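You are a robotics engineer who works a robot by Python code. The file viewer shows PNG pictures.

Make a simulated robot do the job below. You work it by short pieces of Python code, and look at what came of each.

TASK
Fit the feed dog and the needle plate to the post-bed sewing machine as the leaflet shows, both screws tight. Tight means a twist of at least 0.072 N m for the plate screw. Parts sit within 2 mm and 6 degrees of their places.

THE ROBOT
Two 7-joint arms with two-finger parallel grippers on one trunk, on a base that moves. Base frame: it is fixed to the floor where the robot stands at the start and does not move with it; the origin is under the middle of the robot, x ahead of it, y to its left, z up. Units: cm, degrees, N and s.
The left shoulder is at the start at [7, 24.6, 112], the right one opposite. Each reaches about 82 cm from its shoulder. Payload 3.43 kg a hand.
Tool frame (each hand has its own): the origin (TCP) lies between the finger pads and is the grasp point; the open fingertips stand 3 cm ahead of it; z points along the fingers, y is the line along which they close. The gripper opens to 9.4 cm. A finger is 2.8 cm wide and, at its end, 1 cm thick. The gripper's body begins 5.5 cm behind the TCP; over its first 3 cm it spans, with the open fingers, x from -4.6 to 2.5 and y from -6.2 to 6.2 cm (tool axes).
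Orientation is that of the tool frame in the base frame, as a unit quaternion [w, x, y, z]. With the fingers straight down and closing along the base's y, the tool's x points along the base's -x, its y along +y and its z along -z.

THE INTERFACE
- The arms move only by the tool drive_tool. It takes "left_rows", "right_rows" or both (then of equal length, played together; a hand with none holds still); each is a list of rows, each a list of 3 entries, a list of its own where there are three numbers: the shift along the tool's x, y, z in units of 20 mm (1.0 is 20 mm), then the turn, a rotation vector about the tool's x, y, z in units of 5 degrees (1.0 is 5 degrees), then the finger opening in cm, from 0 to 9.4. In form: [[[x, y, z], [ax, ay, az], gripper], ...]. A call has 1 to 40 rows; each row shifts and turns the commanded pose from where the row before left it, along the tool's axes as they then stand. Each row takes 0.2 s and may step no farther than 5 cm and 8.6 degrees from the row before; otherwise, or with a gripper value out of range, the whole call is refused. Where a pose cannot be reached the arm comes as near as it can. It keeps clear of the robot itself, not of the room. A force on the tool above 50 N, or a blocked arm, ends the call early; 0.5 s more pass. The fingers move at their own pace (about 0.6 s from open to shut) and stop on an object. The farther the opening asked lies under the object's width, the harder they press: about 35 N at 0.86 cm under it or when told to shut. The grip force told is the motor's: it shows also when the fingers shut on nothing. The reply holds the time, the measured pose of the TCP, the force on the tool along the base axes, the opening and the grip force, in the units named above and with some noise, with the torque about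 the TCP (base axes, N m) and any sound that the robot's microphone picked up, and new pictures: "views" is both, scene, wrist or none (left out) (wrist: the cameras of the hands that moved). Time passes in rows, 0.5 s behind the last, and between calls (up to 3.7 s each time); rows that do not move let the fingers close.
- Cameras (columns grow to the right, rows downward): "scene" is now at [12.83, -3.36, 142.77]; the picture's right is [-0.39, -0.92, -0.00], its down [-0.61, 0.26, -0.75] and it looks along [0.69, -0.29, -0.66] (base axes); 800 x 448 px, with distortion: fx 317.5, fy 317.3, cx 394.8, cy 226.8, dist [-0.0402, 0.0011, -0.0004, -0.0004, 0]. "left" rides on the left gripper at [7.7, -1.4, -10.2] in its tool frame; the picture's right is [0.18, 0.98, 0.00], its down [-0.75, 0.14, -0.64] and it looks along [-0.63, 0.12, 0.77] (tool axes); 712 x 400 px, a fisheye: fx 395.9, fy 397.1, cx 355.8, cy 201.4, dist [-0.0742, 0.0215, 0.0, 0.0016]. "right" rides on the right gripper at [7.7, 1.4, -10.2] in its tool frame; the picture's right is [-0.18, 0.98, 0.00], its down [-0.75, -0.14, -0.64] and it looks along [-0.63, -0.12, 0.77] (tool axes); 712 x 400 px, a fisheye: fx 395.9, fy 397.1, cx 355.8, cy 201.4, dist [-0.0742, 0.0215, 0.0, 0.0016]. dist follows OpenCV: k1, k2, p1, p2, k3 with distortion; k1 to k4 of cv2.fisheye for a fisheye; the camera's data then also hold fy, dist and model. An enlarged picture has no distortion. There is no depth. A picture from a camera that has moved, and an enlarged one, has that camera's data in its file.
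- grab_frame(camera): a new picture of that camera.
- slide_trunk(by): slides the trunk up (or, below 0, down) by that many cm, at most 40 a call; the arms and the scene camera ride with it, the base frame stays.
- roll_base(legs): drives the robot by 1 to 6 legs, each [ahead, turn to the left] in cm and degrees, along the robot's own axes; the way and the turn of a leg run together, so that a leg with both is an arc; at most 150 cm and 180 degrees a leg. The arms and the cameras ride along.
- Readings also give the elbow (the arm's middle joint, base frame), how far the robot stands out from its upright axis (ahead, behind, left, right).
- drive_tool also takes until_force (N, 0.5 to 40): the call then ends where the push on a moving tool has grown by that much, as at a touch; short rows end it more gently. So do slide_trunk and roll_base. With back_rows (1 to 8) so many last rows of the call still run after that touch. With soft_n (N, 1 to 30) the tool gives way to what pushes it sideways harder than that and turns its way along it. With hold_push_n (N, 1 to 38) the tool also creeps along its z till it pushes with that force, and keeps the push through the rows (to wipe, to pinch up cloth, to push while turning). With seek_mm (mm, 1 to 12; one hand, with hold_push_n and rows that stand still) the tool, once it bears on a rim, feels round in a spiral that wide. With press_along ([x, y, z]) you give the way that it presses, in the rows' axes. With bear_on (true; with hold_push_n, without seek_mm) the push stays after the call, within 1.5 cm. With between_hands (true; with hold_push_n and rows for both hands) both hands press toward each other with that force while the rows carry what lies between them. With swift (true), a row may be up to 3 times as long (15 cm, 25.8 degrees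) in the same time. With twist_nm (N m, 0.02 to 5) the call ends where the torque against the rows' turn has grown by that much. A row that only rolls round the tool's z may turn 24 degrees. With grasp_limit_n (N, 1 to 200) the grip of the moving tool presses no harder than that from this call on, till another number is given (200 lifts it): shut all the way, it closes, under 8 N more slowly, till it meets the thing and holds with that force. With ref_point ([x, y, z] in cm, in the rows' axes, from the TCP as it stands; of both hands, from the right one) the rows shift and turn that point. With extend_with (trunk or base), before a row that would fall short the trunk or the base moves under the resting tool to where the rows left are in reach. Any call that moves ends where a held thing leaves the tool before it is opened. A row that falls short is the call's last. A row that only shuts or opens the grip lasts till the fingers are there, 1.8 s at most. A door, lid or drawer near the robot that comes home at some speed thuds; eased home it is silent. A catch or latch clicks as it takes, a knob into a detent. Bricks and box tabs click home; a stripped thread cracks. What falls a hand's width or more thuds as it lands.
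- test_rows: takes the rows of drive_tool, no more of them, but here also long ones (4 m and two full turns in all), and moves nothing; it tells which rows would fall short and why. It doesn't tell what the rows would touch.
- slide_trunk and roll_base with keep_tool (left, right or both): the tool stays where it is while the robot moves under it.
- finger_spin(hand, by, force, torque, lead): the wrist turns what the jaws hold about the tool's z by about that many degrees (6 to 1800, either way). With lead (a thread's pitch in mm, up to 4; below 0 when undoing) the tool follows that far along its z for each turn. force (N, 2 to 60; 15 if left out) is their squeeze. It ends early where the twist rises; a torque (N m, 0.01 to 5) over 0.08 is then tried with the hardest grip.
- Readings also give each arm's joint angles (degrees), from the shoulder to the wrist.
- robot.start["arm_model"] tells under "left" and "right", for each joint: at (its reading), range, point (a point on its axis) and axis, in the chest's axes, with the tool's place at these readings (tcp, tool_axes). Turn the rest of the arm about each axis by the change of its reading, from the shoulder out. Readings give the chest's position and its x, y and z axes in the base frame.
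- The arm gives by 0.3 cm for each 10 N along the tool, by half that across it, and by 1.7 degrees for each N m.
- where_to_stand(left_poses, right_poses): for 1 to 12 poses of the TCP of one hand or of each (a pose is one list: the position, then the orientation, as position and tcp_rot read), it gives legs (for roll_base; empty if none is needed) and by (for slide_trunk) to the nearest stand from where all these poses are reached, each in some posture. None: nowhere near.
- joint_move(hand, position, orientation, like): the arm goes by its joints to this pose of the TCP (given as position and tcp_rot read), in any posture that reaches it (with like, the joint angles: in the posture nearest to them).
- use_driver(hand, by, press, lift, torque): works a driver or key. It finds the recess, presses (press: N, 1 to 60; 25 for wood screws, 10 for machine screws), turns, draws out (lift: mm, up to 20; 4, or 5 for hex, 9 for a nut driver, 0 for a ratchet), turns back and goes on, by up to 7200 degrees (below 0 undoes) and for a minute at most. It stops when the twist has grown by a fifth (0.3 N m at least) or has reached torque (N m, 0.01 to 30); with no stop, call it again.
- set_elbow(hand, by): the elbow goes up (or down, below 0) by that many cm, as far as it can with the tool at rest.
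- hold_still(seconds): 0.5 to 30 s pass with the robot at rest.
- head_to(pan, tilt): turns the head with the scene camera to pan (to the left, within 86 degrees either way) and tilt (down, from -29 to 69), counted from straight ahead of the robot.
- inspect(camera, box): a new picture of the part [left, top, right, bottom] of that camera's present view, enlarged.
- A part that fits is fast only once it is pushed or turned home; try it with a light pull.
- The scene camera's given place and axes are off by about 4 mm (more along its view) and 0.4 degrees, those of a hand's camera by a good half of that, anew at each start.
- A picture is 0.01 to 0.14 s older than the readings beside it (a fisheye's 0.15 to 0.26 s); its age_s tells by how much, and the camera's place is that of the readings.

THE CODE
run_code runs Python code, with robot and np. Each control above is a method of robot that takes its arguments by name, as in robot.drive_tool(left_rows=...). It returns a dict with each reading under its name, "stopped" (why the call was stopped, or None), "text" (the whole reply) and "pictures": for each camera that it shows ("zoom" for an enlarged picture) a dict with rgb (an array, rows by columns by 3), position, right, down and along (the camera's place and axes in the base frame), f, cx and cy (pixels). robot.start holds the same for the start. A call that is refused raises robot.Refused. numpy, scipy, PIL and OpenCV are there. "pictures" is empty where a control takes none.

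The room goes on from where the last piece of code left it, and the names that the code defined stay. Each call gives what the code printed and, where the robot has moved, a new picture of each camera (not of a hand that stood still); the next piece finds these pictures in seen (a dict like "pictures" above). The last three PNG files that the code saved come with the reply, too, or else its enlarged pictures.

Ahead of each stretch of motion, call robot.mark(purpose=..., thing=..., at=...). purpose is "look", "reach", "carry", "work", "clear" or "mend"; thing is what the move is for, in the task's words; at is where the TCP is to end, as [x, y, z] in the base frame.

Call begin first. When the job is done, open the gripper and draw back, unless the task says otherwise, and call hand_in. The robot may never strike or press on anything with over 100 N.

Request:
begin()

```text
The code runs in /workdir/runs/start0.
t: 0.0
left_position: [58.34, 6.41, 118.51]
left_tcp_rot: [0.0, -0.001, 1.0, 0.0]
left_contact_force: [-0.1, 0.6, -0.1]
left_ft_torque: [0.0, -0.01, -0.05]
left_width: 9.41
left_grip_force: 0.1
left_joint angles: [137.0, -6.3, 31.4, 42.9, 23.3, -118.5, 65.8]
left_elbow: [28.52, 19.87, 131.04]
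right_position: [39.26, -29.28, 113.6]
right_tcp_rot: [0.0, -0.002, 1.0, 0.001]
right_contact_force: [0.0, -0.4, -0.2]
right_ft_torque: [0.0, 0.01, 0.0]
right_width: 9.41
right_grip_force: 0.0
right_joint angles: [169.6, 59.8, 35.8, 115.5, -13.3, -118.0, 79.5]
right_elbow: [12.49, -48.98, 127.62]
trunk travel left (down, up): [-70.0, 14.0]
robot x, y, heading: [0.31, 0.21, -0.1]
stands out: [64.2, 27.2, 30.9, 56.7]
chest position: [-0.02, 0.02, 112.1]
chest axes: [[1.0, 0.0, -0.0001], [0.0, 1.0, 0.0001], [0.0001, -0.0001, 1.0]]
head pan, tilt: [-23.2, 41.5]
at 0 s; pictures: scene, right, left
```

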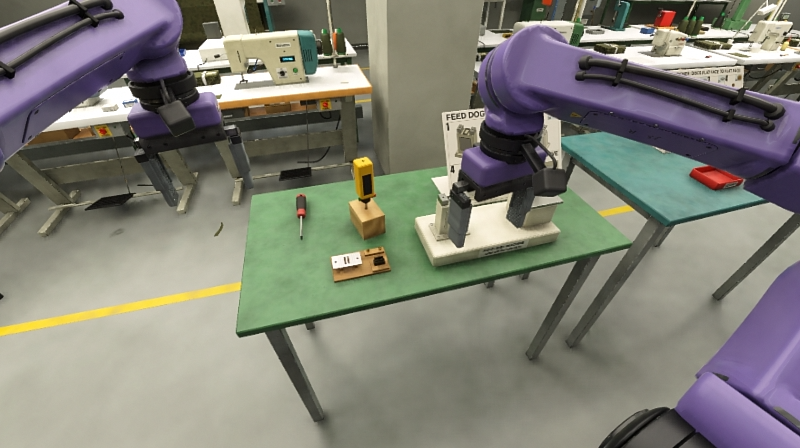

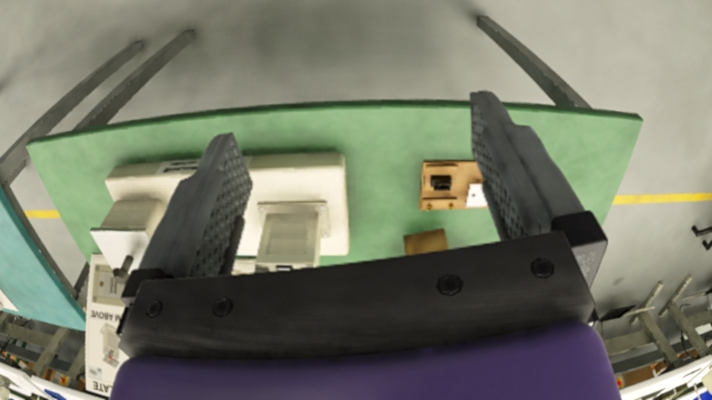

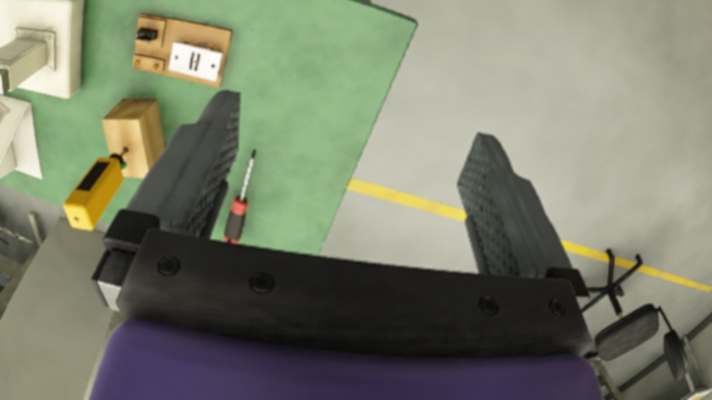

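```python
import numpy as np
from PIL import Image
print(robot.start.keys())
print(robot.start['arm_model'])
for k,v in robot.start['pictures'].items():
    print(k,{a:b for a,b in v.items() if a!='rgb'})
r=robot.inspect(camera='scene',box=[420,95,580,275]); 
print(r['text'])
Image.fromarray(r['pictures']['zoom']['rgb']).save('a.png')
r=robot.inspect(camera='scene',box=[280,145,410,290]); 
Image.fromarray(r['pictures']['zoom']['rgb']).save('b.png')
r=robot.inspect(camera='left',box=[110,0,250,100]); 
Image.fromarray(r['pictures']['zoom']['rgb']).save('c.png')
```

```text
dict_keys(['stopped', 'text', 't', 'left_position', 'left_tcp_rot', 'left_contact_force', 'left_ft_torque', 'left_width', 'left_grip_force', 'left_joint angles', 'left_elbow', 'right_position', 'right_tcp_rot', 'right_contact_force', 'right_ft_torque', 'right_width', 'right_grip_force', 'right_joint angles', 'right_elbow', 'trunk travel left (down, up)', 'robot x, y, heading', 'stands out', 'chest position', 'chest axes', 'head pan, tilt', 'pictures', 'arm_model'])
{'left': {'at': [137.02, -6.25, 31.39, 42.94, 23.26, -118.5, 65.83], 'range': [[-66.0, 170.0], [-23.0, 147.0], [-147.0, 147.0], [2.0, 144.0], [-164.0, 164.0], [-164.0, 164.0], [-172.0, 172.0]], 'point': [[6.98, 17.72, 0.01], [6.98, 24.64, 0.0], [12.87, 23.7, 6.32], [28.34, 19.96, 19.21], [38.02, 16.23, 23.19], [58.38, 6.4, 25.64], [58.38, 6.4, 20.14]], 'axis': [[0.0, -1.0, 0.0001], [-0.7317, 0.0001, 0.6817], [-0.6776, 0.1088, -0.7273], [0.4445, 0.8485, -0.2872], [-0.8952, 0.4325, -0.1078], [-0.7902, -0.3544, 0.4999], [-0.0003, 0.0, 1.0]], 'slides': [False, False, False, False, False, False, False], 'tcp': [58.38, 6.4, 6.64], 'tool_axes': [[-1.0, 0.0001, -0.0003], [0.0001, 1.0, 0.0], [0.0003, 0.0, -1.0]]}, 'right': {'at': [169.6, 59.76, 35.78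, 115.49, -13.27, -118.01, 79.54], 'range': [[-66.0, 170.0], [-23.0, 147.0], [-147.0, 147.0], [2.0, 144.0], [-164.0, 164.0], [-164.0, 164.0], [-172.0, 172.0]], 'point': [[6.98, -17.69, 0.01], [6.98, -24.61, 0.01], [7.77, -32.12, 4.32], [12.25, -48.75, 15.4], [21.8, -43.86, 18.27], [39.16, -29.36, 20.62], [39.17, -29.36, 15.12]], 'axis': [[0.0, -1.0, 0.0001], [0.9836, 0.0, -0.1804], [0.0908, -0.8638, 0.4955], [-0.4487, 0.4087, 0.7948], [0.7634, 0.6376, 0.1031], [0.8523, -0.1553, -0.4994], [0.001, 0.0007, -1.0]], 'slides': [False, False, False, False, False, False, False], 'tcp': [39.18, -29.35, 1.62], 'tool_axes': [[-1.0, -0.0018, -0.001], [-0.0018, 1.0, 0.0007], [0.001, 0.0007, -1.0]]}}
scene {'position': array([ 12.83,  -3.36, 142.77]), 'right': array([-3.933e-01, -9.194e-01, -1.000e-04]), 'down': array([-0.6096,  0.2608, -0.7486]), 'along': array([ 0.6883, -0.2943, -0.663 ]), 'f': 317.5, 'cx': 394.8, 'cy': 226.8, 'fy': 317.3, 'dist': array([-0.0402,  0.0011, -0.0004, -0.0004,  0.    ]), 'model': 'radial', 'age_s': 0.035}
right {'position': array([ 31.35, -27.81, 123.75]), 'right': array([0.1819, 0.9833, 0.0017]), 'down': array([ 0.7523, -0.1401,  0.6438]), 'along': array([ 0.6333, -0.1158, -0.7652]), 'f': 395.9, 'cx': 355.8, 'cy': 201.4, 'fy': 397.1, 'dist': array([-0.0742,  0.0215,  0.    ,  0.0016]), 'model': 'fisheye', 'age_s': 0.236}
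left {'position': array([ 50.58,   4.82, 128.8 ]), 'right': array([-0.1834,  0.983 , -0.0015]), 'down': array([0.7543, 0.1417, 0.6411]), 'along': array([ 0.6305,  0.1164, -0.7675]), 'f': 395.9, 'cx': 355.8, 'cy': 201.4, 'fy': 397.1, 'dist': array([-0.0742,  0.0215,  0.    ,  0.0016]), 'model': 'fisheye', 'age_s': 0.221}
2.44 times; it has an f, cx and cy of its own
at 0 s; pictures: a.png, b.png, c.png
```

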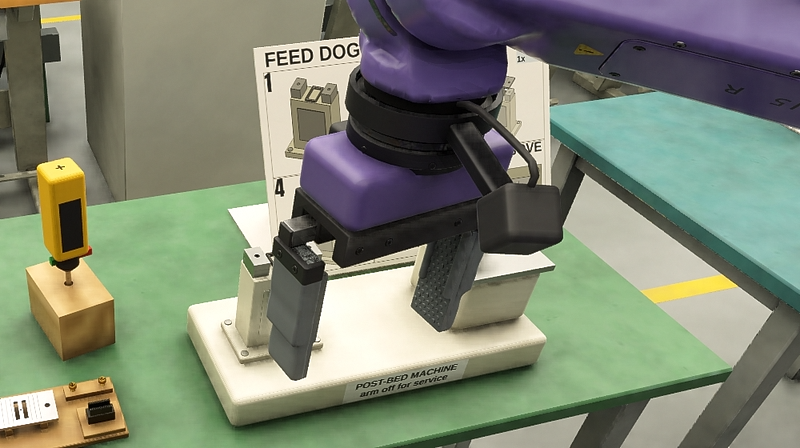

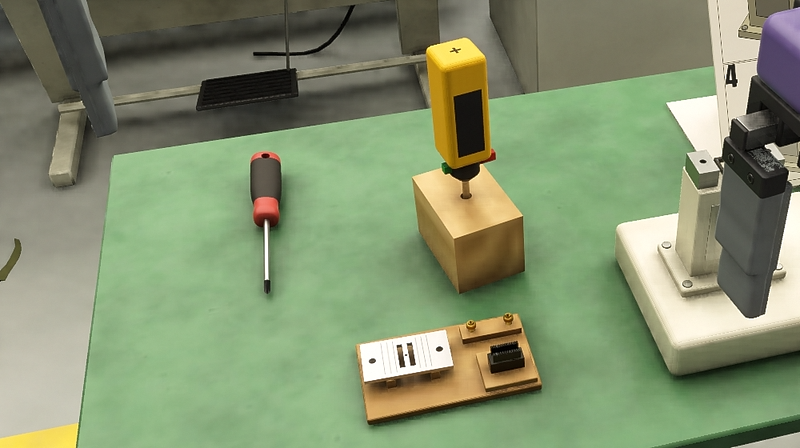

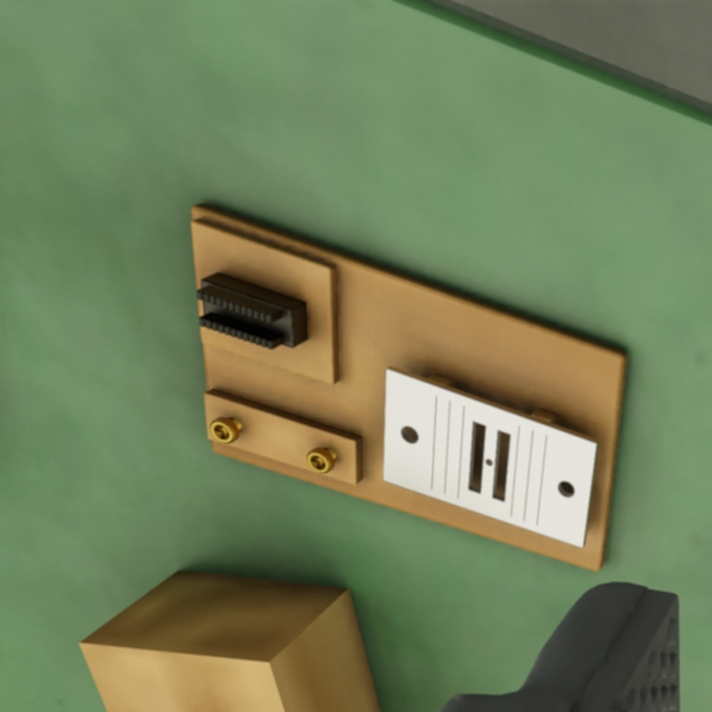

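```python
r=robot.inspect(camera='right',box=[60,240,180,400]); 
Image.fromarray(r['pictures']['zoom']['rgb']).rotate(180).save('a.png')
r=robot.inspect(camera='right',box=[220,150,370,290]); 
Image.fromarray(r['pictures']['zoom']['rgb']).rotate(180).save('b.png')
r=robot.inspect(camera='right',box=[405,145,505,225]); 
Image.fromarray(r['pictures']['zoom']['rgb']).rotate(180).save('c.png')
```

```text
at 0 s; pictures: a.png, b.png, c.png
```

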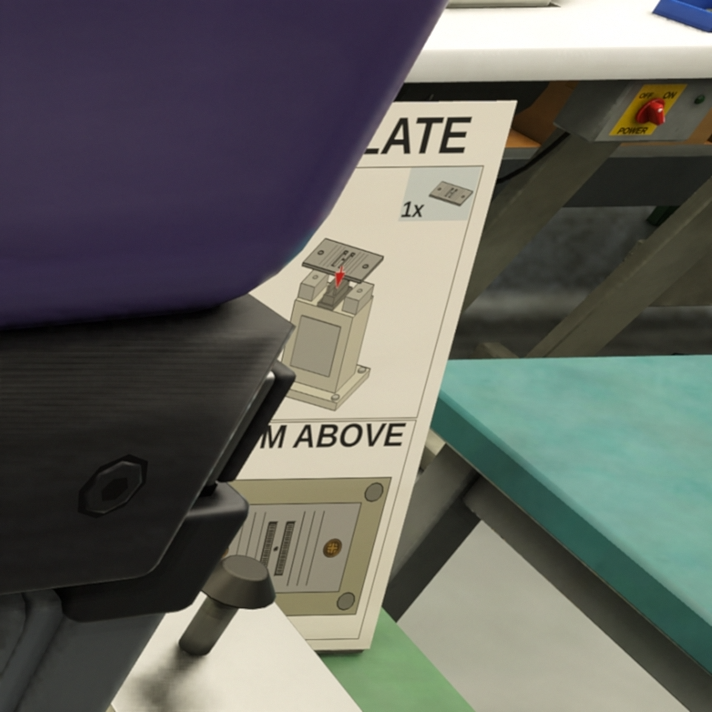

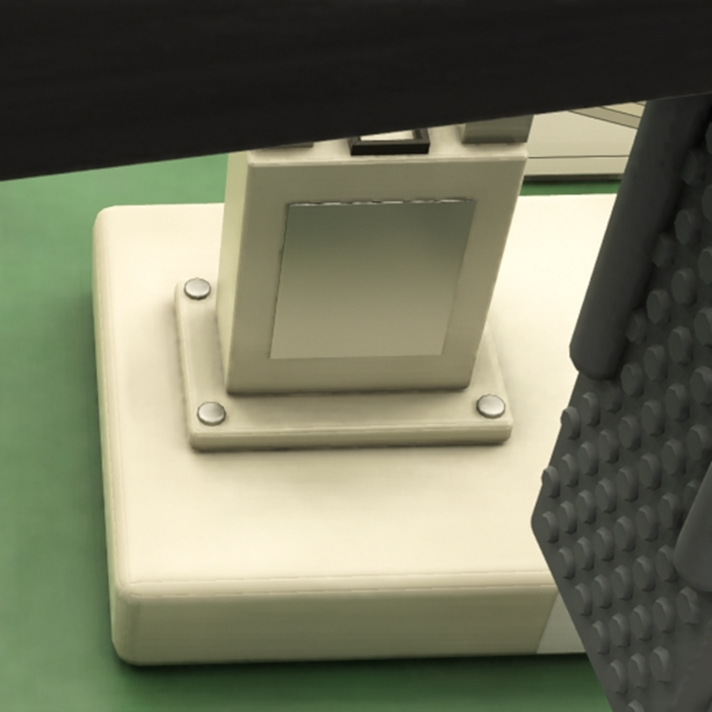

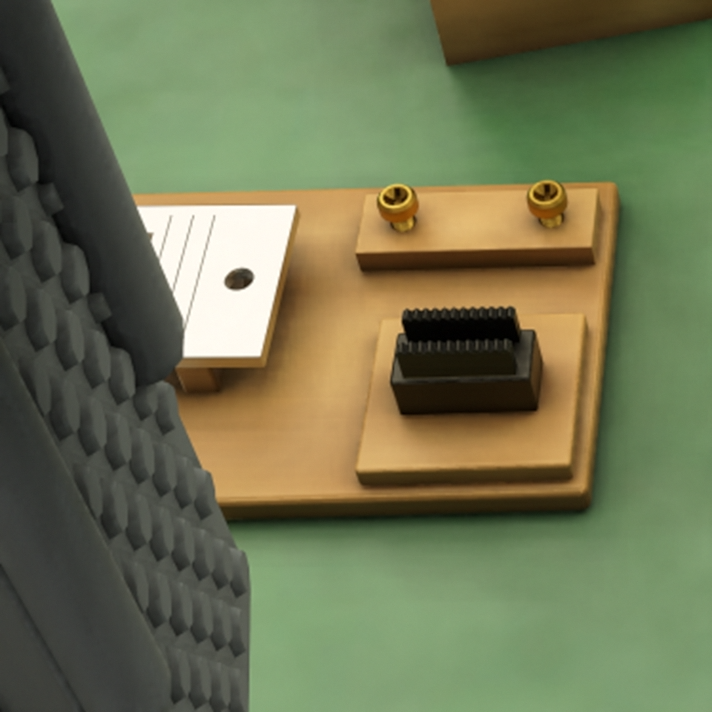

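```python
import cv2, pickle
from scipy.spatial.transform import Rotation as Rot
np.set_printoptions(precision=3,suppress=True,linewidth=150)
def ray(p,u,v):
    fx=p['f']; fy=p.get('fy',fx)
    m=p.get('model',None); d=p.get('dist',None)
    K=np.array([[fx,0,p['cx']],[0,fy,p['cy']],[0,0,1.]])
    pt=np.array([[[u,v]]],float)
    if d is None or m is None: x,y=(u-p['cx'])/fx,(v-p['cy'])/fy
    elif m=='fisheye': x,y=cv2.fisheye.undistortPoints(pt,K,np.array(d,float).reshape(4,1))[0,0]
    else: x,y=cv2.undistortPoints(pt,K,np.array(d,float))[0,0]
    r=x*np.array(p['right'])+y*np.array(p['down'])+np.array(p['along'])
    return np.array(p['position'],float),r/np.linalg.norm(r)
def proj(p,P):
    P=np.atleast_2d(np.array(P,float))-p['position']
    c=np.stack([P@p['right'],P@p['down'],P@p['along']],1)
    fx=p['f']; fy=p.get('fy',fx)
    K=np.array([[fx,0,p['cx']],[0,fy,p['cy']],[0,0,1.]])
    m=p.get('model',None); d=p.get('dist',None)
    if d is None or m is None: return np.stack([c[:,0]/c[:,2]*fx+p['cx'],c[:,1]/c[:,2]*fy+p['cy']],1)
    if m=='fisheye': return cv2.fisheye.projectPoints(c.reshape(-1,1,3),np.zeros(3),np.zeros(3),K,np.array(d,float))[0].reshape(-1,2)
    return cv2.projectPoints(c,np.zeros(3),np.zeros(3),K,np.array(d,float))[0].reshape(-1,2)
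def tri(*obs):
    A=np.zeros((3,3));b=np.zeros(3);rs=[]
    for p,u,v in obs:
        o,r=ray(p,u,v);M=np.eye(3)-np.outer(r,r);A+=M;b+=M@o;rs.append((o,M))
    X=np.linalg.solve(A,b)
    return X,[round(float(np.linalg.norm(M@(X-o))),3) for o,M in rs]
def onz(p,u,v,z):
    o,r=ray(p,u,v);return o+r*(z-o[2])/r[2]
def zoom(cam,box,name=None):
    p=robot.inspect(camera=cam,box=[int(round(b)) for b in box])['pictures']['zoom']
    if name: Image.fromarray(p['rgb']).save(name)
    return p
def zoomat(cam,P,half,name=None,pic=None):
    pic=pic or robot.grab_frame(camera=cam)['pictures'][cam]
    u,v=proj(pic,P)[0]
    H,W=pic['rgb'].shape[:2]
    return zoom(cam,[max(0,u-half),max(0,v-half),min(W,u+half),min(H,v+half)],name)
S0=robot.start['pictures']
Zs=zoom('scene',[322,238,402,288],'a.png')
Zl=zoom('left',[125,0,245,100],'b.png')
Zr=zoom('right',[405,145,505,225],'c.png')
for z in (Zs,Zl,Zr): print({a:b for a,b in z.items() if a!='rgb'},z['rgb'].shape)
```

```text
{'position': array([ 12.83,  -3.36, 142.77]), 'right': array([-0.393, -0.919, -0.   ]), 'down': array([-0.61 ,  0.261, -0.749]), 'along': array([ 0.688, -0.294, -0.663]), 'f': 2831.4, 'cx': 693.4, 'cy': -100.1, 'age_s': 0.035} (448, 800, 3)
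{'position': array([ 50.58,   4.82, 128.8 ]), 'right': array([-0.183,  0.983, -0.002]), 'down': array([0.754, 0.142, 0.641]), 'along': array([ 0.63 ,  0.116, -0.767]), 'f': 1467.5, 'cx': 1148.5, 'cy': 1054.4, 'age_s': 0.221} (712, 712, 3)
{'position': array([ 31.35, -27.81, 123.75]), 'right': array([0.182, 0.983, 0.002]), 'down': array([ 0.752, -0.14 ,  0.644]), 'along': array([ 0.633, -0.116, -0.765]), 'f': 2553.9, 'cx': -319.6, 'cy': 469.4, 'age_s': 0.236} (712, 712, 3)
at 0 s; pictures: a.png, b.png, c.png
```

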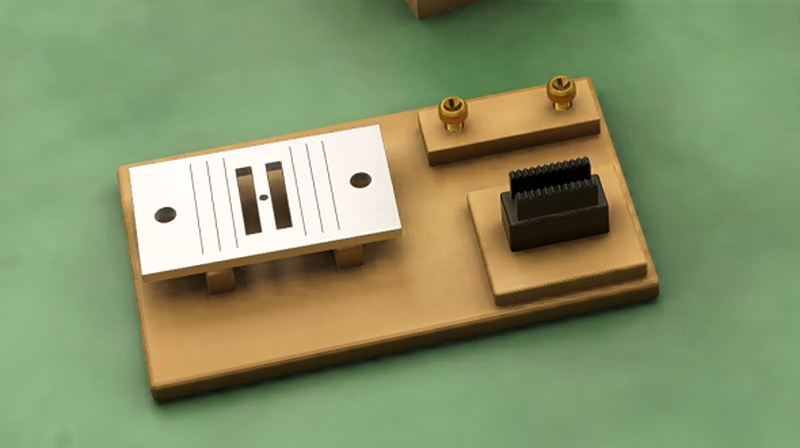

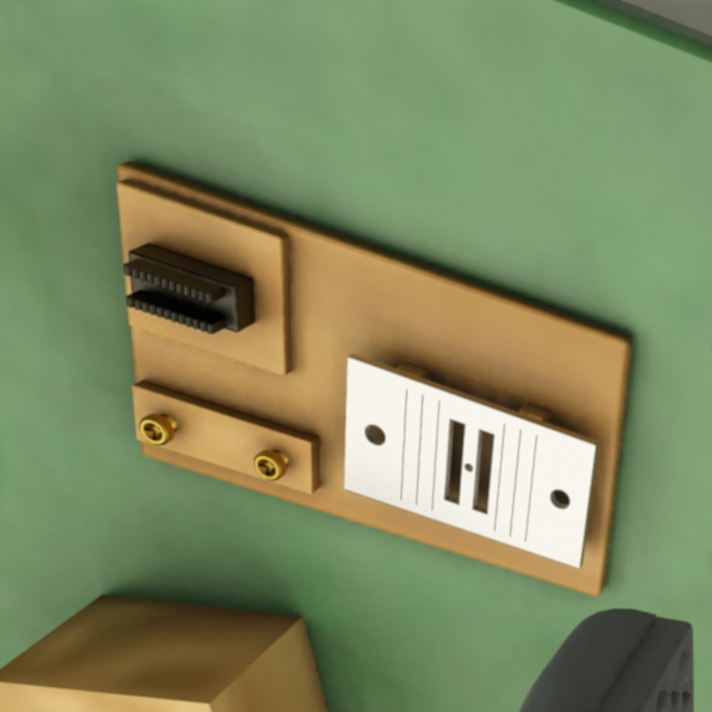

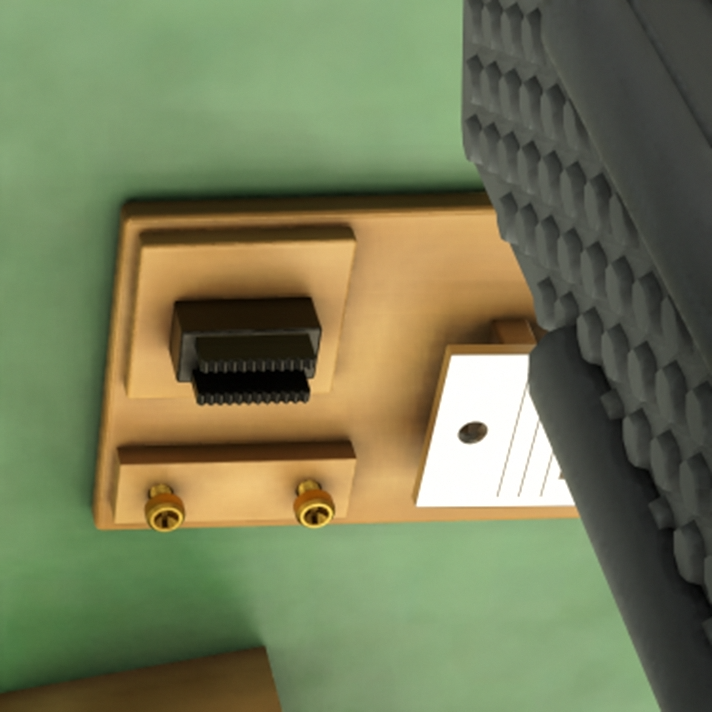

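```python
F={
'screwL':[(Zs,453,106),(Zl,268,465),(Zr,315,513)],
'screwR':[(Zs,561,86),(Zl,155,430),(Zr,164,516)],
'holeR':[(Zs,360,180),(Zl,374,435),(Zr,473,432)],
'holeL':[(Zs,165,214),(Zl,560,499)],
'needle':[(Zs,263.5,197.5),(Zl,468.5,467.5)],
'pl_farR':[(Zs,380,125),(Zl,345,488),(Zr,418,506)],
'pl_nearR':[(Zs,401,229),(Zl,348,357),(Zr,450,355)],
'pl_farL':[(Zs,129,167),(Zl,579,567)],
'pl_nearL':[(Zs,141,275),(Zl,595,445)],
'dog_nearL_top':[(Zs,510,225),(Zl,238,285),(Zr,320,326)],
'dog_nearR_top':[(Zs,608,207),(Zr,181,331)],
'dog_nearL_bot':[(Zs,511,251),(Zl,253,277),(Zr,313,297)],
'dog_nearR_bot':[(Zs,608,232),(Zl,147,243),(Zr,175,301)],
'tray_nearR':[(Zs,659,283),(Zl,119,166),(Zr,123,210)],
}
for k,o in F.items(): print(k,*tri(*o))
```

```text
screwL [ 71.447 -20.454  80.264] [0.286, 0.158, 0.169]
screwR [ 70.982 -23.821  80.208] [0.3, 0.157, 0.181]
holeR [ 69.844 -16.945  80.104] [0.235, 0.081, 0.175]
holeL [ 70.614 -11.096  80.591] [0.09, 0.09]
needle [ 70.158 -13.954  80.521] [0.1, 0.1]
pl_farR [ 71.774 -18.164  80.121] [0.233, 0.117, 0.145]
pl_nearR [ 67.596 -17.449  80.022] [0.219, 0.101, 0.149]
pl_farL [ 72.779 -10.594  80.689] [0.09, 0.09]
pl_nearL [68.658 -9.868 80.543] [0.06, 0.06]
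dog_nearL_top [ 65.992 -20.26   80.453] [0.319, 0.188, 0.185]
dog_nearR_top [ 65.439 -23.219  80.695] [0.214, 0.214]
dog_nearL_bot [ 65.956 -20.234  79.447] [0.261, 0.136, 0.167]
dog_nearR_bot [ 65.553 -23.166  79.424] [0.249, 0.106, 0.178]
tray_nearR [ 63.791 -24.042  78.464] [0.339, 0.115, 0.283]
at 0 s; pictures: none, as the robot has not moved
```

```python
sc=S0['scene']
for n,(u,v) in dict(nearL=(237,331),nearR=(631,243),farL=(252,195)).items(): print(n,onz(sc,u,v,77.8))
Zs2=zoom('scene',[410,170,500,270],'a.png')
Zl2=zoom('left',[0,0,100,100],'b.png')
Zl3=zoom('left',[50,90,180,240],'c.png')
Zr2=zoom('right',[220,150,370,290])
```

```text
nearL [61.486 14.876 77.8  ]
nearR [ 45.802 -94.139  77.8  ]
farL [115.495   7.282  77.8  ]
at 0 s; pictures: a.png, b.png, c.png
```

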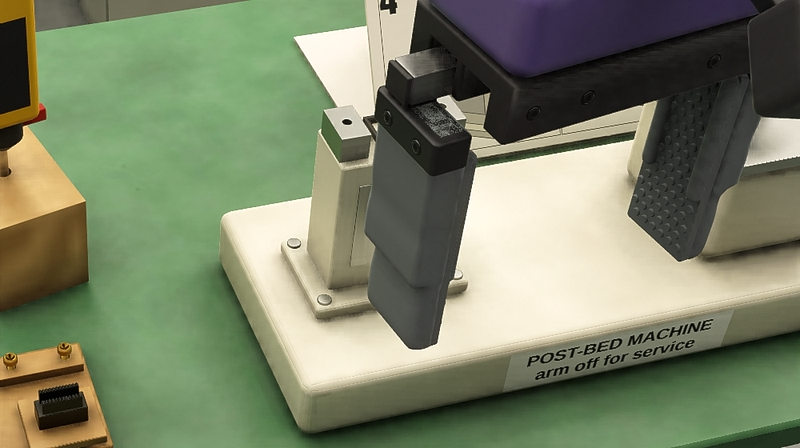

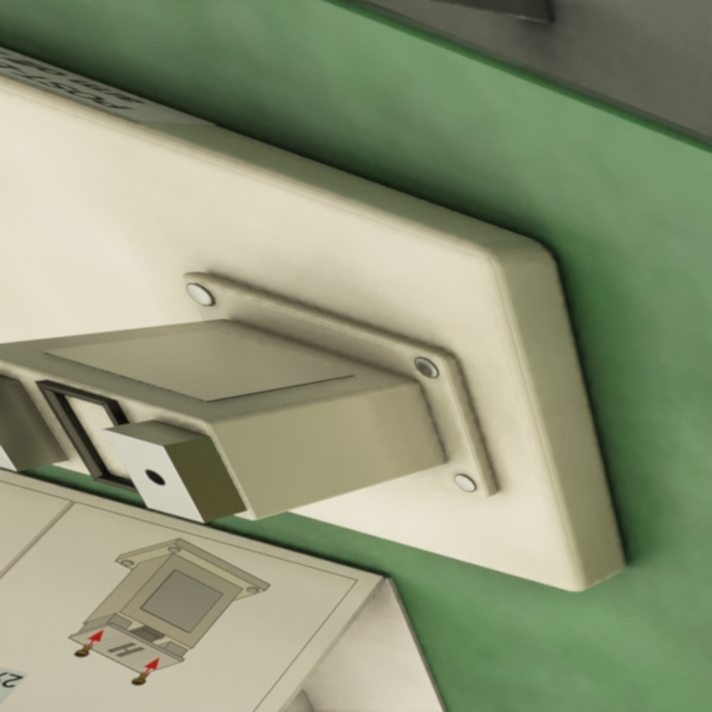

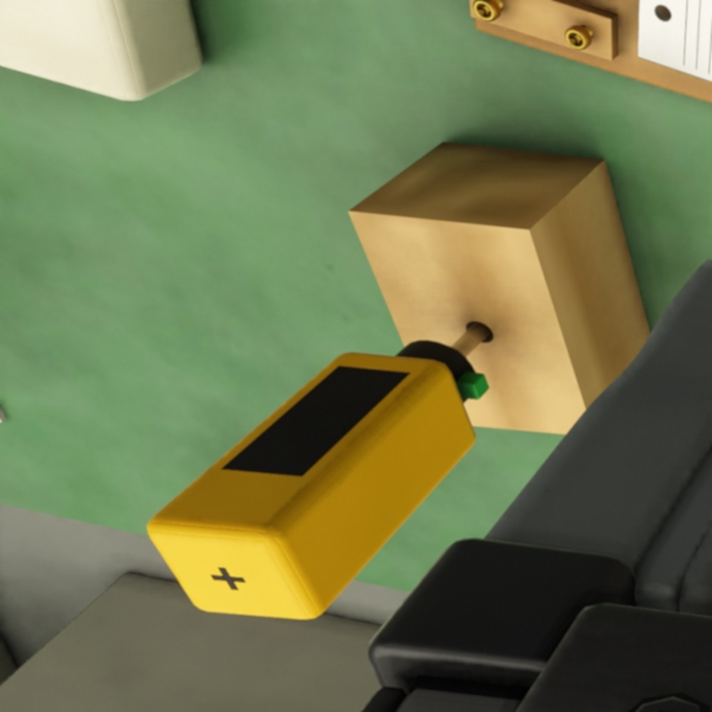

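```python
print(tri((Zs2,347,122),(Zl2,155,477)))
print(tri((Zs2,324,299),(Zl2,427,367),(Zr2,712-211,712-412)))
print(tri((Zs2,294,243),(Zl2,465,483),(Zr2,712-197,712-288)))
Zs3=zoom('scene',[330,150,400,245],'a.png')
Zs4=zoom('scene',[345,185,385,215],'b.png')
Zl4=zoom('left',[100,135,145,180],'c.png')
```

```text
(array([ 67.656, -40.072,  94.976]), [0.306, 0.306])
(array([ 65.256, -38.493,  83.704]), [0.39, 0.232, 0.194])
(array([ 70.584, -39.32 ,  83.675]), [0.37, 0.177, 0.218])
at 0 s; pictures: a.png, b.png, c.png
```

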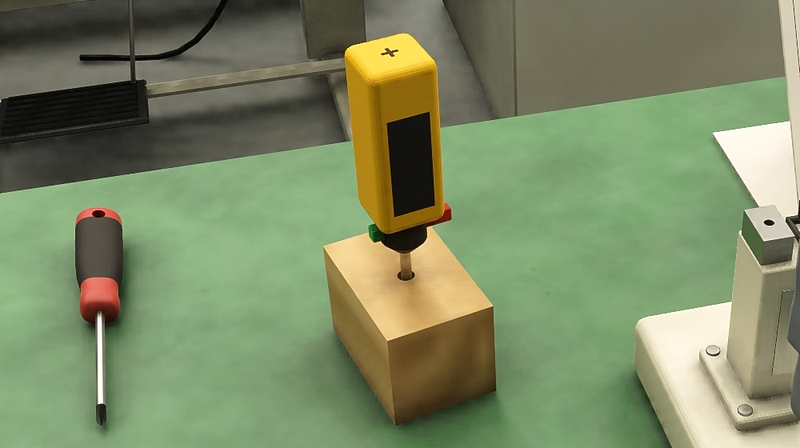

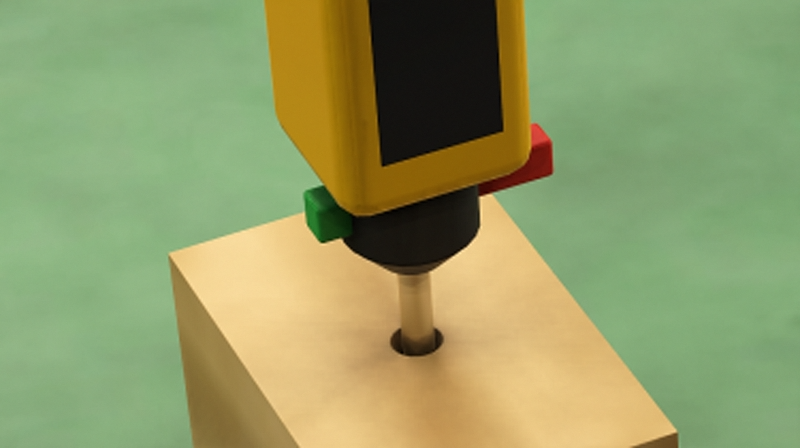

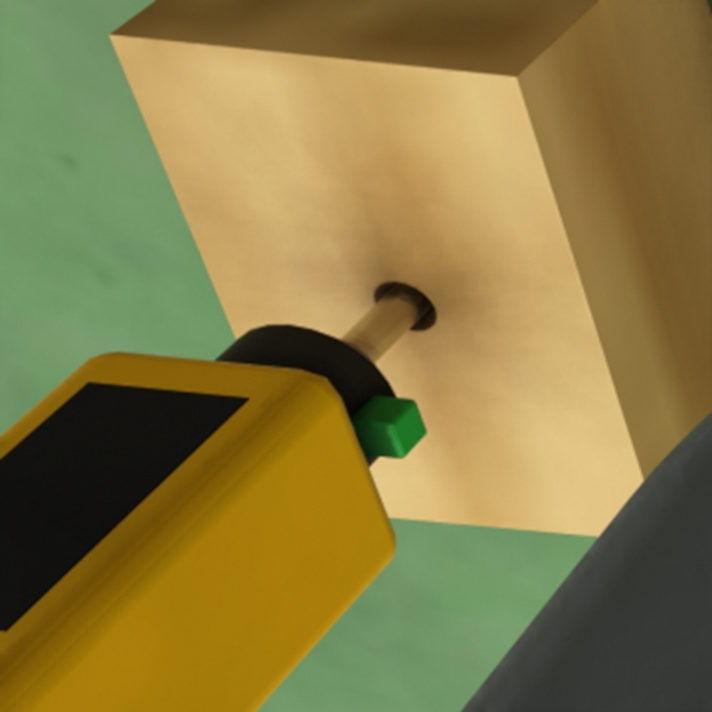

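```python
print('cross',tri((Zs3,390,52),(Zl3,228,578)))
print('hole',tri((Zs4,416,341),(Zl4,405,306)))
print('blk nearL',tri((Zs3,388,341),(Zl4,517,76)))
print('blk nearR',tri((Zs3,494,306),(Zl4,111,35)))
print('blk farL',tri((Zs3,323,246),(Zl4,655,540)))
print('blk nearL bot',tri((Zs3,396,425),(Zl3,605,160)))
def Rdown(yaw):
    # fingers down; yaw 0: closing along base y, camera toward robot
    return (Rot.from_euler('z',yaw,degrees=True)*Rot.from_matrix(np.diag([-1.,1,-1])))
def q(R):
    x,y,z,w=R.as_quat();return [float(w),float(x),float(y),float(z)]
def pose(P,yaw): return [float(a) for a in P]+q(Rdown(yaw))
for hand in ('right','left'):
    for ps in ([pose([66.5,-21.8,82.5],-9),pose([66.5,-21.8,82.5],81),pose([67.2,-43,98],-9),pose([67.2,-43,98],81),pose([70,-14,83],81),pose([85,-24,96],0),pose([85,-24,108],0)],):
        try:
            print(hand,robot.where_to_stand(**{hand+'_poses':ps})['text'])
        except Exception as e: print(e)
```

```text
cross (array([ 82.764, -24.227, 101.009]), [0.239, 0.239])
hole (array([ 82.771, -24.145,  85.558]), [0.149, 0.149])
blk nearL (array([ 77.519, -21.17 ,  85.36 ]), [0.17, 0.17])
blk nearR (array([ 78.068, -28.108,  85.321]), [0.205, 0.205])
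blk farL (array([ 87.308, -20.27 ,  85.898]), [0.093, 0.093])
blk nearL bot (array([ 77.619, -21.223,  78.405]), [0.161, 0.161])
right legs: [[30.0, 0.0]]
by: 0.0
left legs: [[0.0, -38.7], [48.02, 0.0], [0.0, 38.7]]
by: 0.0
at 0 s; pictures: scene
```

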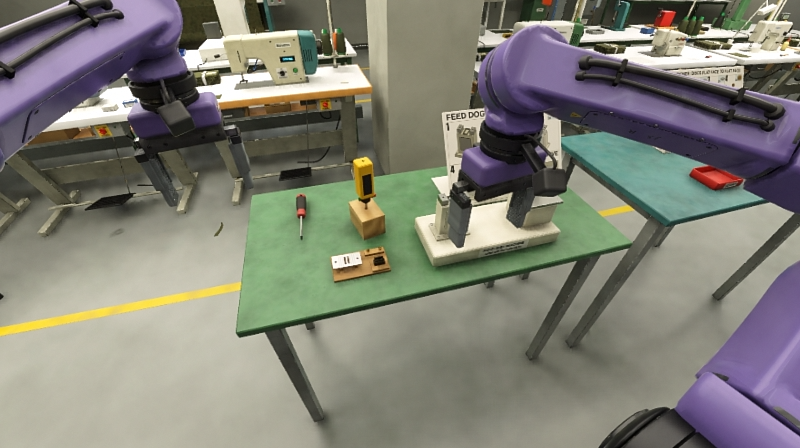

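```python
from scipy.optimize import least_squares
AM=robot.start['arm_model']
def fk(hand,qs):
    m=AM[hand];R=np.eye(3);t=np.zeros(3);pts=[]
    for i in range(7):
        a=np.array(m['axis'][i]);p=np.array(m['point'][i])
        pts.append(R@p+t)
        Ri=Rot.from_rotvec(a/np.linalg.norm(a)*np.radians(qs[i]-m['at'][i])).as_matrix()
        t=R@(p-Ri@p)+t;R=R@Ri
    return R@np.array(m['tcp'])+t,R@np.array(m['tool_axes']).T,np.array(pts)
def ik(hand,P,R,q0,chest):
    m=AM[hand];lo,hi=np.array(m['range']).T
    def f(qs):
        p,Rm,_=fk(hand,qs)
        return np.r_[p+chest-P,Rot.from_matrix(Rm@R.as_matrix().T).as_rotvec()*30,(qs-q0)*0.002]
    s=least_squares(f,np.clip(q0,lo+1,hi-1),bounds=(lo+.5,hi-.5))
    return s.x,np.linalg.norm(s.fun[:6]),fk(hand,s.x)[2][3]+chest
for dx in (20,25,30):
    ch=np.array([dx,0,112.]);q0=np.array(AM['right']['at']);print(dx)
    for P,yw in (([66.5,-21.8,90],-9),([66.5,-21.8,82.7],-9),([67.2,-43,97],81),([70,-14,83],81),([82.8,-24.2,98],5),([82.8,-24.2,108],5),([71,-22,97],5),([67.2,-43,113],5)):
        q0,e,el=ik('right',np.array(P),Rdown(yw),q0,ch);print('  ',P,yw,np.round(q0),round(e,2),np.round(el))
print('leg',onz(sc,318,419,0),onz(sc,531,357,0),onz(sc,310,328,0))
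print('leaflet',[onz(sc,442,112,z) for z in (100,105,110)])
Z=zoom('scene',[435,105,495,185],'a.png')
Z=zoom('scene',[520,105,580,185],'b.png')
Z=zoom('left',[0,85,60,185]);Image.fromarray(Z['rgb']).rotate(180).save('c.png')
```

```text
20
   [66.5, -21.8, 90] -9 [129.  44.  39. 113. -51. -72.  80.] 0.0 [ 46. -43. 124.]
   [66.5, -21.8, 82.7] -9 [119.  41.  37. 110. -61. -63.  80.] 0.0 [ 48. -42. 121.]
   [67.2, -43, 97] 81 [ 132.   77.   49.  101.  -47. -107.  -26.] 0.0 [ 35. -52. 117.]
   [70, -14, 83] 81 [104.  33.  57.  98. -60. -75.  -1.] 0.0 [ 52. -38. 117.]
   [82.8, -24.2, 98] 5 [116.  28.  51.  64. -29. -94.  49.] 0.0 [ 52. -36. 122.]
   [82.8, -24.2, 108] 5 [ 123.   25.   53.   57.  -18. -109.   52.] 0.0 [ 51. -35. 125.]
   [71, -22, 97] 5 [128.  43.  48. 101. -40. -87.  65.] 0.0 [ 46. -43. 124.]
   [67.2, -43, 113] 5 [ 154.   64.   40.   90.  -21. -127.   57.] 0.0 [ 35. -50. 124.]
25
   [66.5, -21.8, 90] -9 [133.  50.  37. 124. -55. -73.  87.] 0.0 [ 48. -46. 124.]
   [66.5, -21.8, 82.7] -9 [122.  47.  36. 121. -68. -63.  88.] 0.0 [ 51. -45. 121.]
   [67.2, -43, 97] 81 [ 137.   88.   49.  112.  -48. -117.  -18.] 0.0 [ 35. -53. 113.]
   [70, -14, 83] 81 [103.  40.  59. 110. -66. -77.   8.] 0.0 [ 56. -41. 116.]
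   [82.8, -24.2, 98] 5 [121.  37.  53.  82. -36. -93.  56.] 0.0 [ 54. -40. 123.]
   [82.8, -24.2, 108] 5 [ 129.   34.   54.   76.  -23. -107.   59.] 0.0 [ 53. -39. 127.]
   [71, -22, 97] 5 [131.  51.  49. 114. -43. -89.  72.] 0.0 [ 48. -46. 124.]
   [67.2, -43, 113] 5 [ 163.   75.   40.  101.  -17. -139.   70.] 0.0 [ 37. -52. 121.]
30
   [66.5, -21.8, 90] -9 [137.  56.  34. 135. -60. -75.  94.] 0.0 [ 51. -48. 123.]
   [66.5, -21.8, 82.7] -9 [124.  52.  33. 131. -75. -65.  96.] 0.0 [ 54. -47. 121.]
   [67.2, -43, 97] 81 [ 136.  101.   55.  122.  -45. -129.  -11.] 0.0 [ 36. -54. 109.]
   [70, -14, 83] 81 [ 98.  46.  64. 121. -72. -83.  18.] 0.0 [ 59. -43. 114.]
   [82.8, -24.2, 98] 5 [121.  47.  58.  97. -41. -96.  66.] 0.0 [ 56. -44. 122.]
   [82.8, -24.2, 108] 5 [ 131.   44.   60.   91.  -27. -110.   69.] 0.0 [ 55. -43. 126.]
   [71, -22, 97] 5 [129.  60.  55. 125. -46. -96.  82.] 0.0 [ 51. -48. 121.]
   [67.2, -43, 113] 5 [ 169.   86.   42.  110.    0. -163.   95.] 0.07 [ 40. -53. 116.]
leg [64.748  8.426  0.   ] [ 51.317 -89.193   0.   ] [107.36    2.444   0.   ]
leaflet [array([106.053, -61.045, 100.   ]), array([ 95.155, -54.302, 105.   ]), array([ 84.256, -47.558, 110.   ])]
at 0 s; pictures: a.png, b.png, c.png
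```

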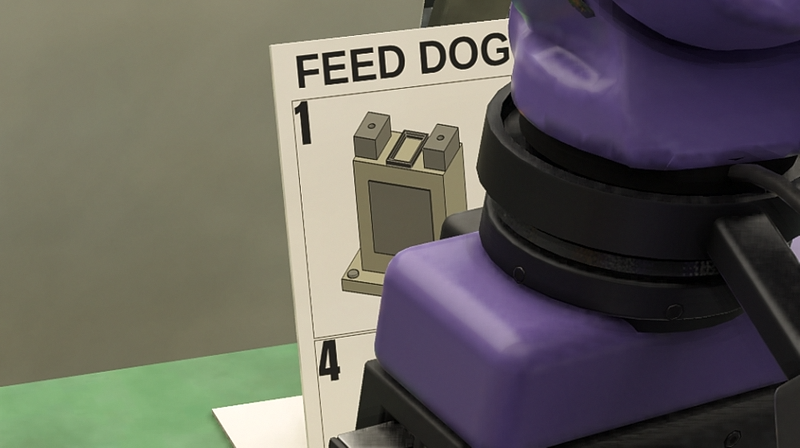

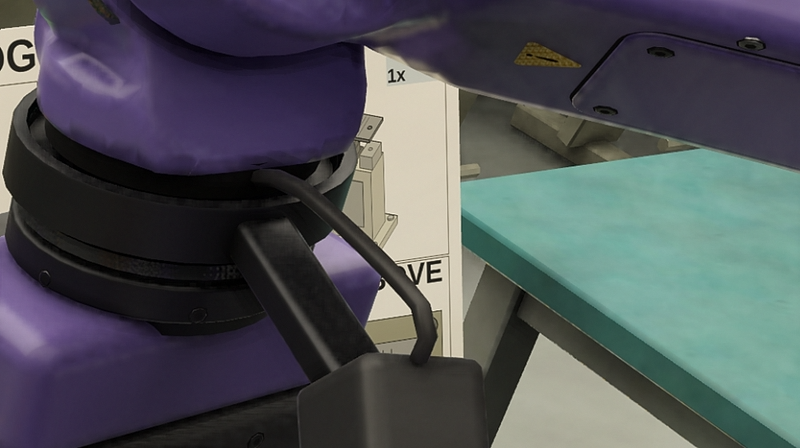

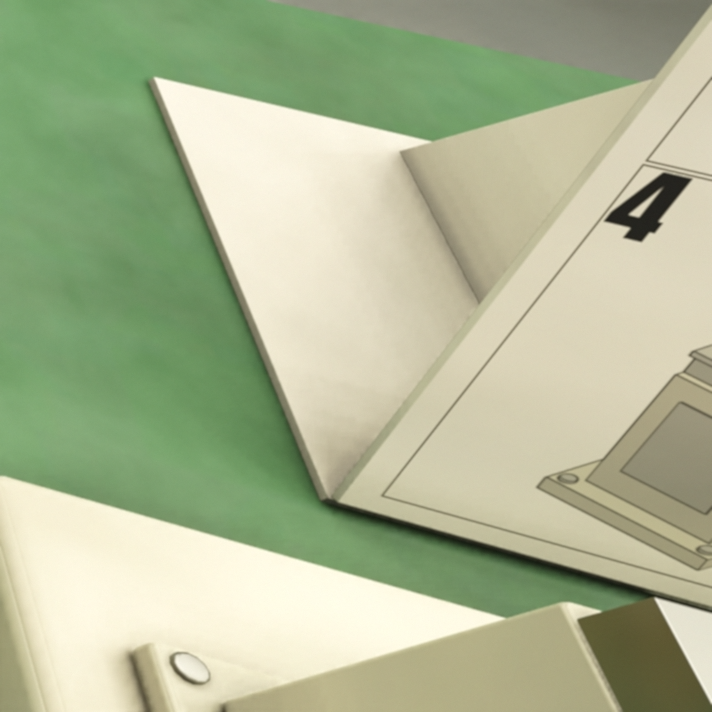

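```python
robot.mark(purpose='reach',thing='feed dog',at=[59.3,-29.3,113.6])
r=robot.roll_base(legs=[[20,0]])
print(r['text'])
last=r
```

```text
t: 1.8
left_position: [78.19, 6.22, 118.79]
left_tcp_rot: [0.002, 0.001, 1.0, 0.0]
left_contact_force: [0.2, 0.1, 0.6]
left_ft_torque: [0.01, 0.01, -0.01]
left_width: 9.41
left_grip_force: 0.1
left_joint angles: [137.0, -6.3, 31.4, 42.9, 23.3, -118.5, 65.8]
left_elbow: [48.36, 19.62, 131.28]
right_position: [58.97, -29.43, 113.7]
right_tcp_rot: [0.002, 0.0, 1.0, 0.0]
right_contact_force: [-0.6, 0.3, -0.2]
right_ft_torque: [0.0, -0.04, 0.03]
right_width: 9.41
right_grip_force: 0.1
right_joint angles: [169.6, 59.8, 35.8, 115.5, -13.3, -118.0, 79.5]
right_elbow: [32.23, -48.61, 127.29]
trunk travel left (down, up): [-70.0, 14.0]
robot x, y, heading: [19.89, -0.1, -0.1]
stands out: [63.8, 27.2, 30.9, 56.7]
chest position: [19.72, -0.11, 112.05]
chest axes: [[1.0, -0.0001, 0.0025], [0.0001, 1.0, 0.0001], [-0.0025, -0.0001, 1.0]]
head pan, tilt: [-23.2, 41.5]
at 2 s; pictures: scene, right, left
```

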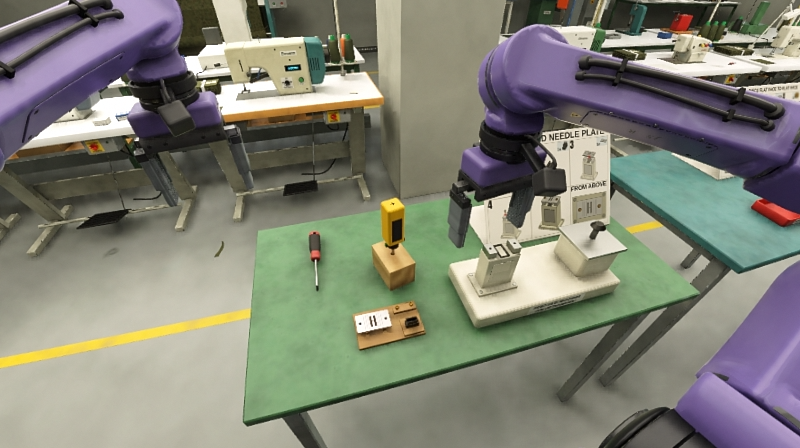

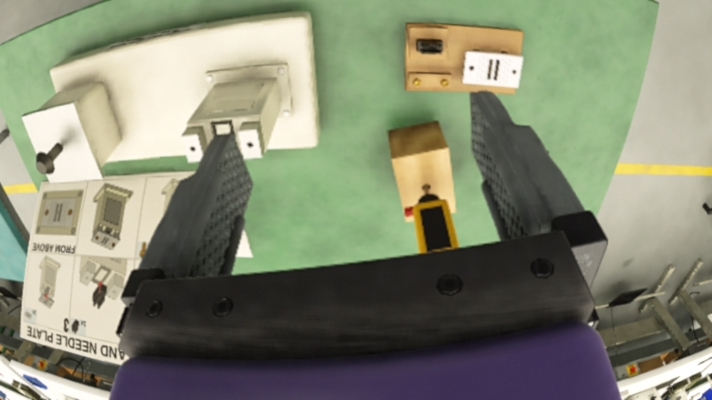

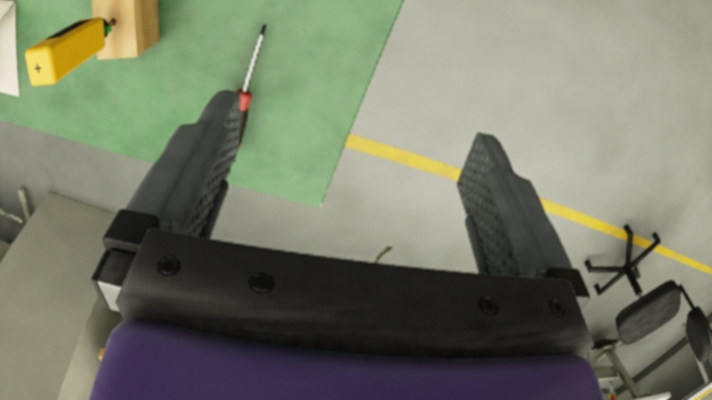

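```python
S1=dict(seen)
Z=zoom('right',[15,170,195,365]);Image.fromarray(Z['rgb']).rotate(180).save('a.png')
Z=zoom('right',[65,250,145,345]);Image.fromarray(Z['rgb']).rotate(180).save('b.png')
Z=zoom('right',[25,180,100,255]);Image.fromarray(Z['rgb']).rotate(180).save('c.png')
```

```text
at 2 s; pictures: a.png, b.png, c.png
```

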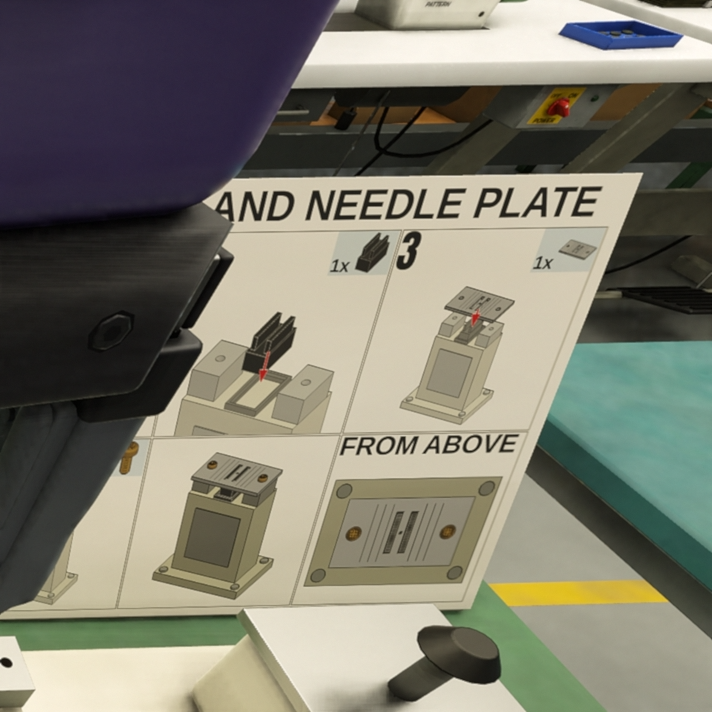

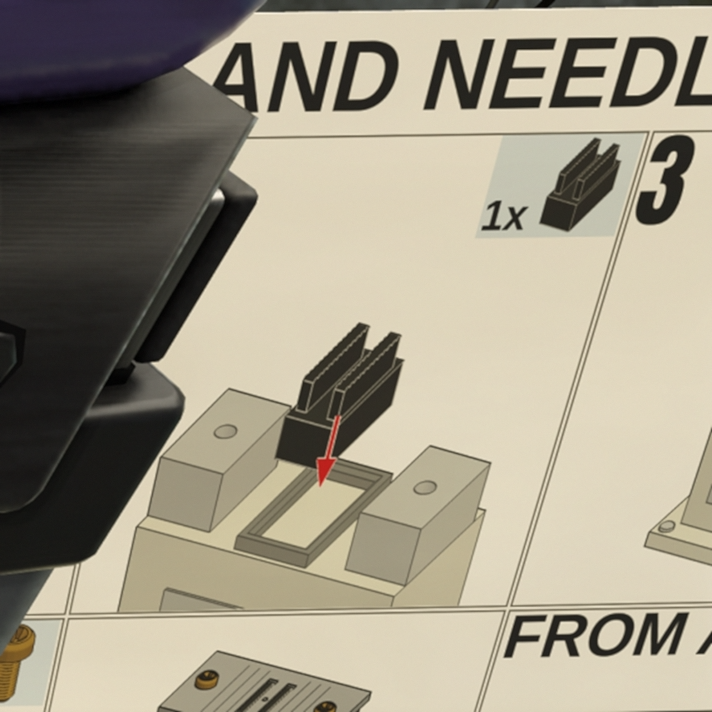

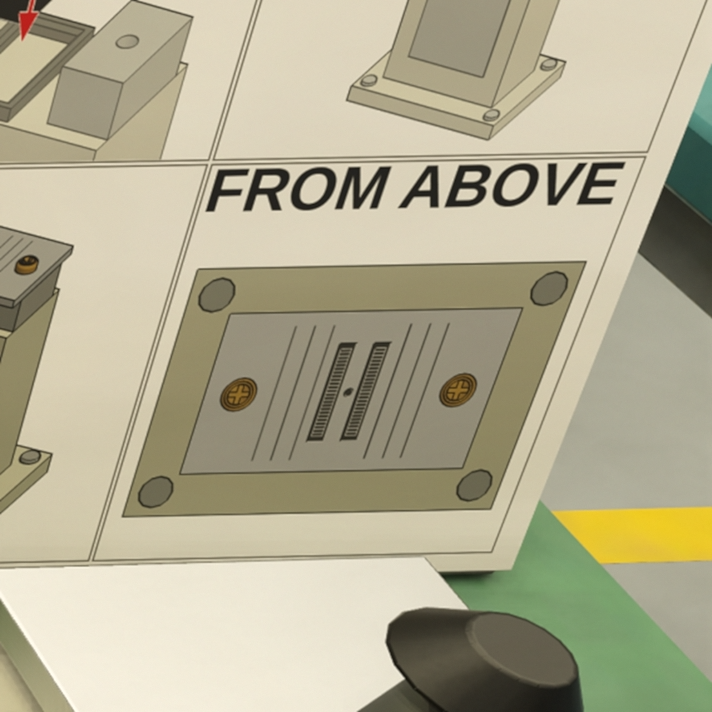

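```python
Ps1=zoom('scene',[475,232,535,268],'a.png')
Pr1=zoom('right',[175,100,275,175],'b.png')
Tr1=zoom('right',[400,15,530,100],'c.png')
```

```text
at 2 s; pictures: a.png, b.png, c.png
```

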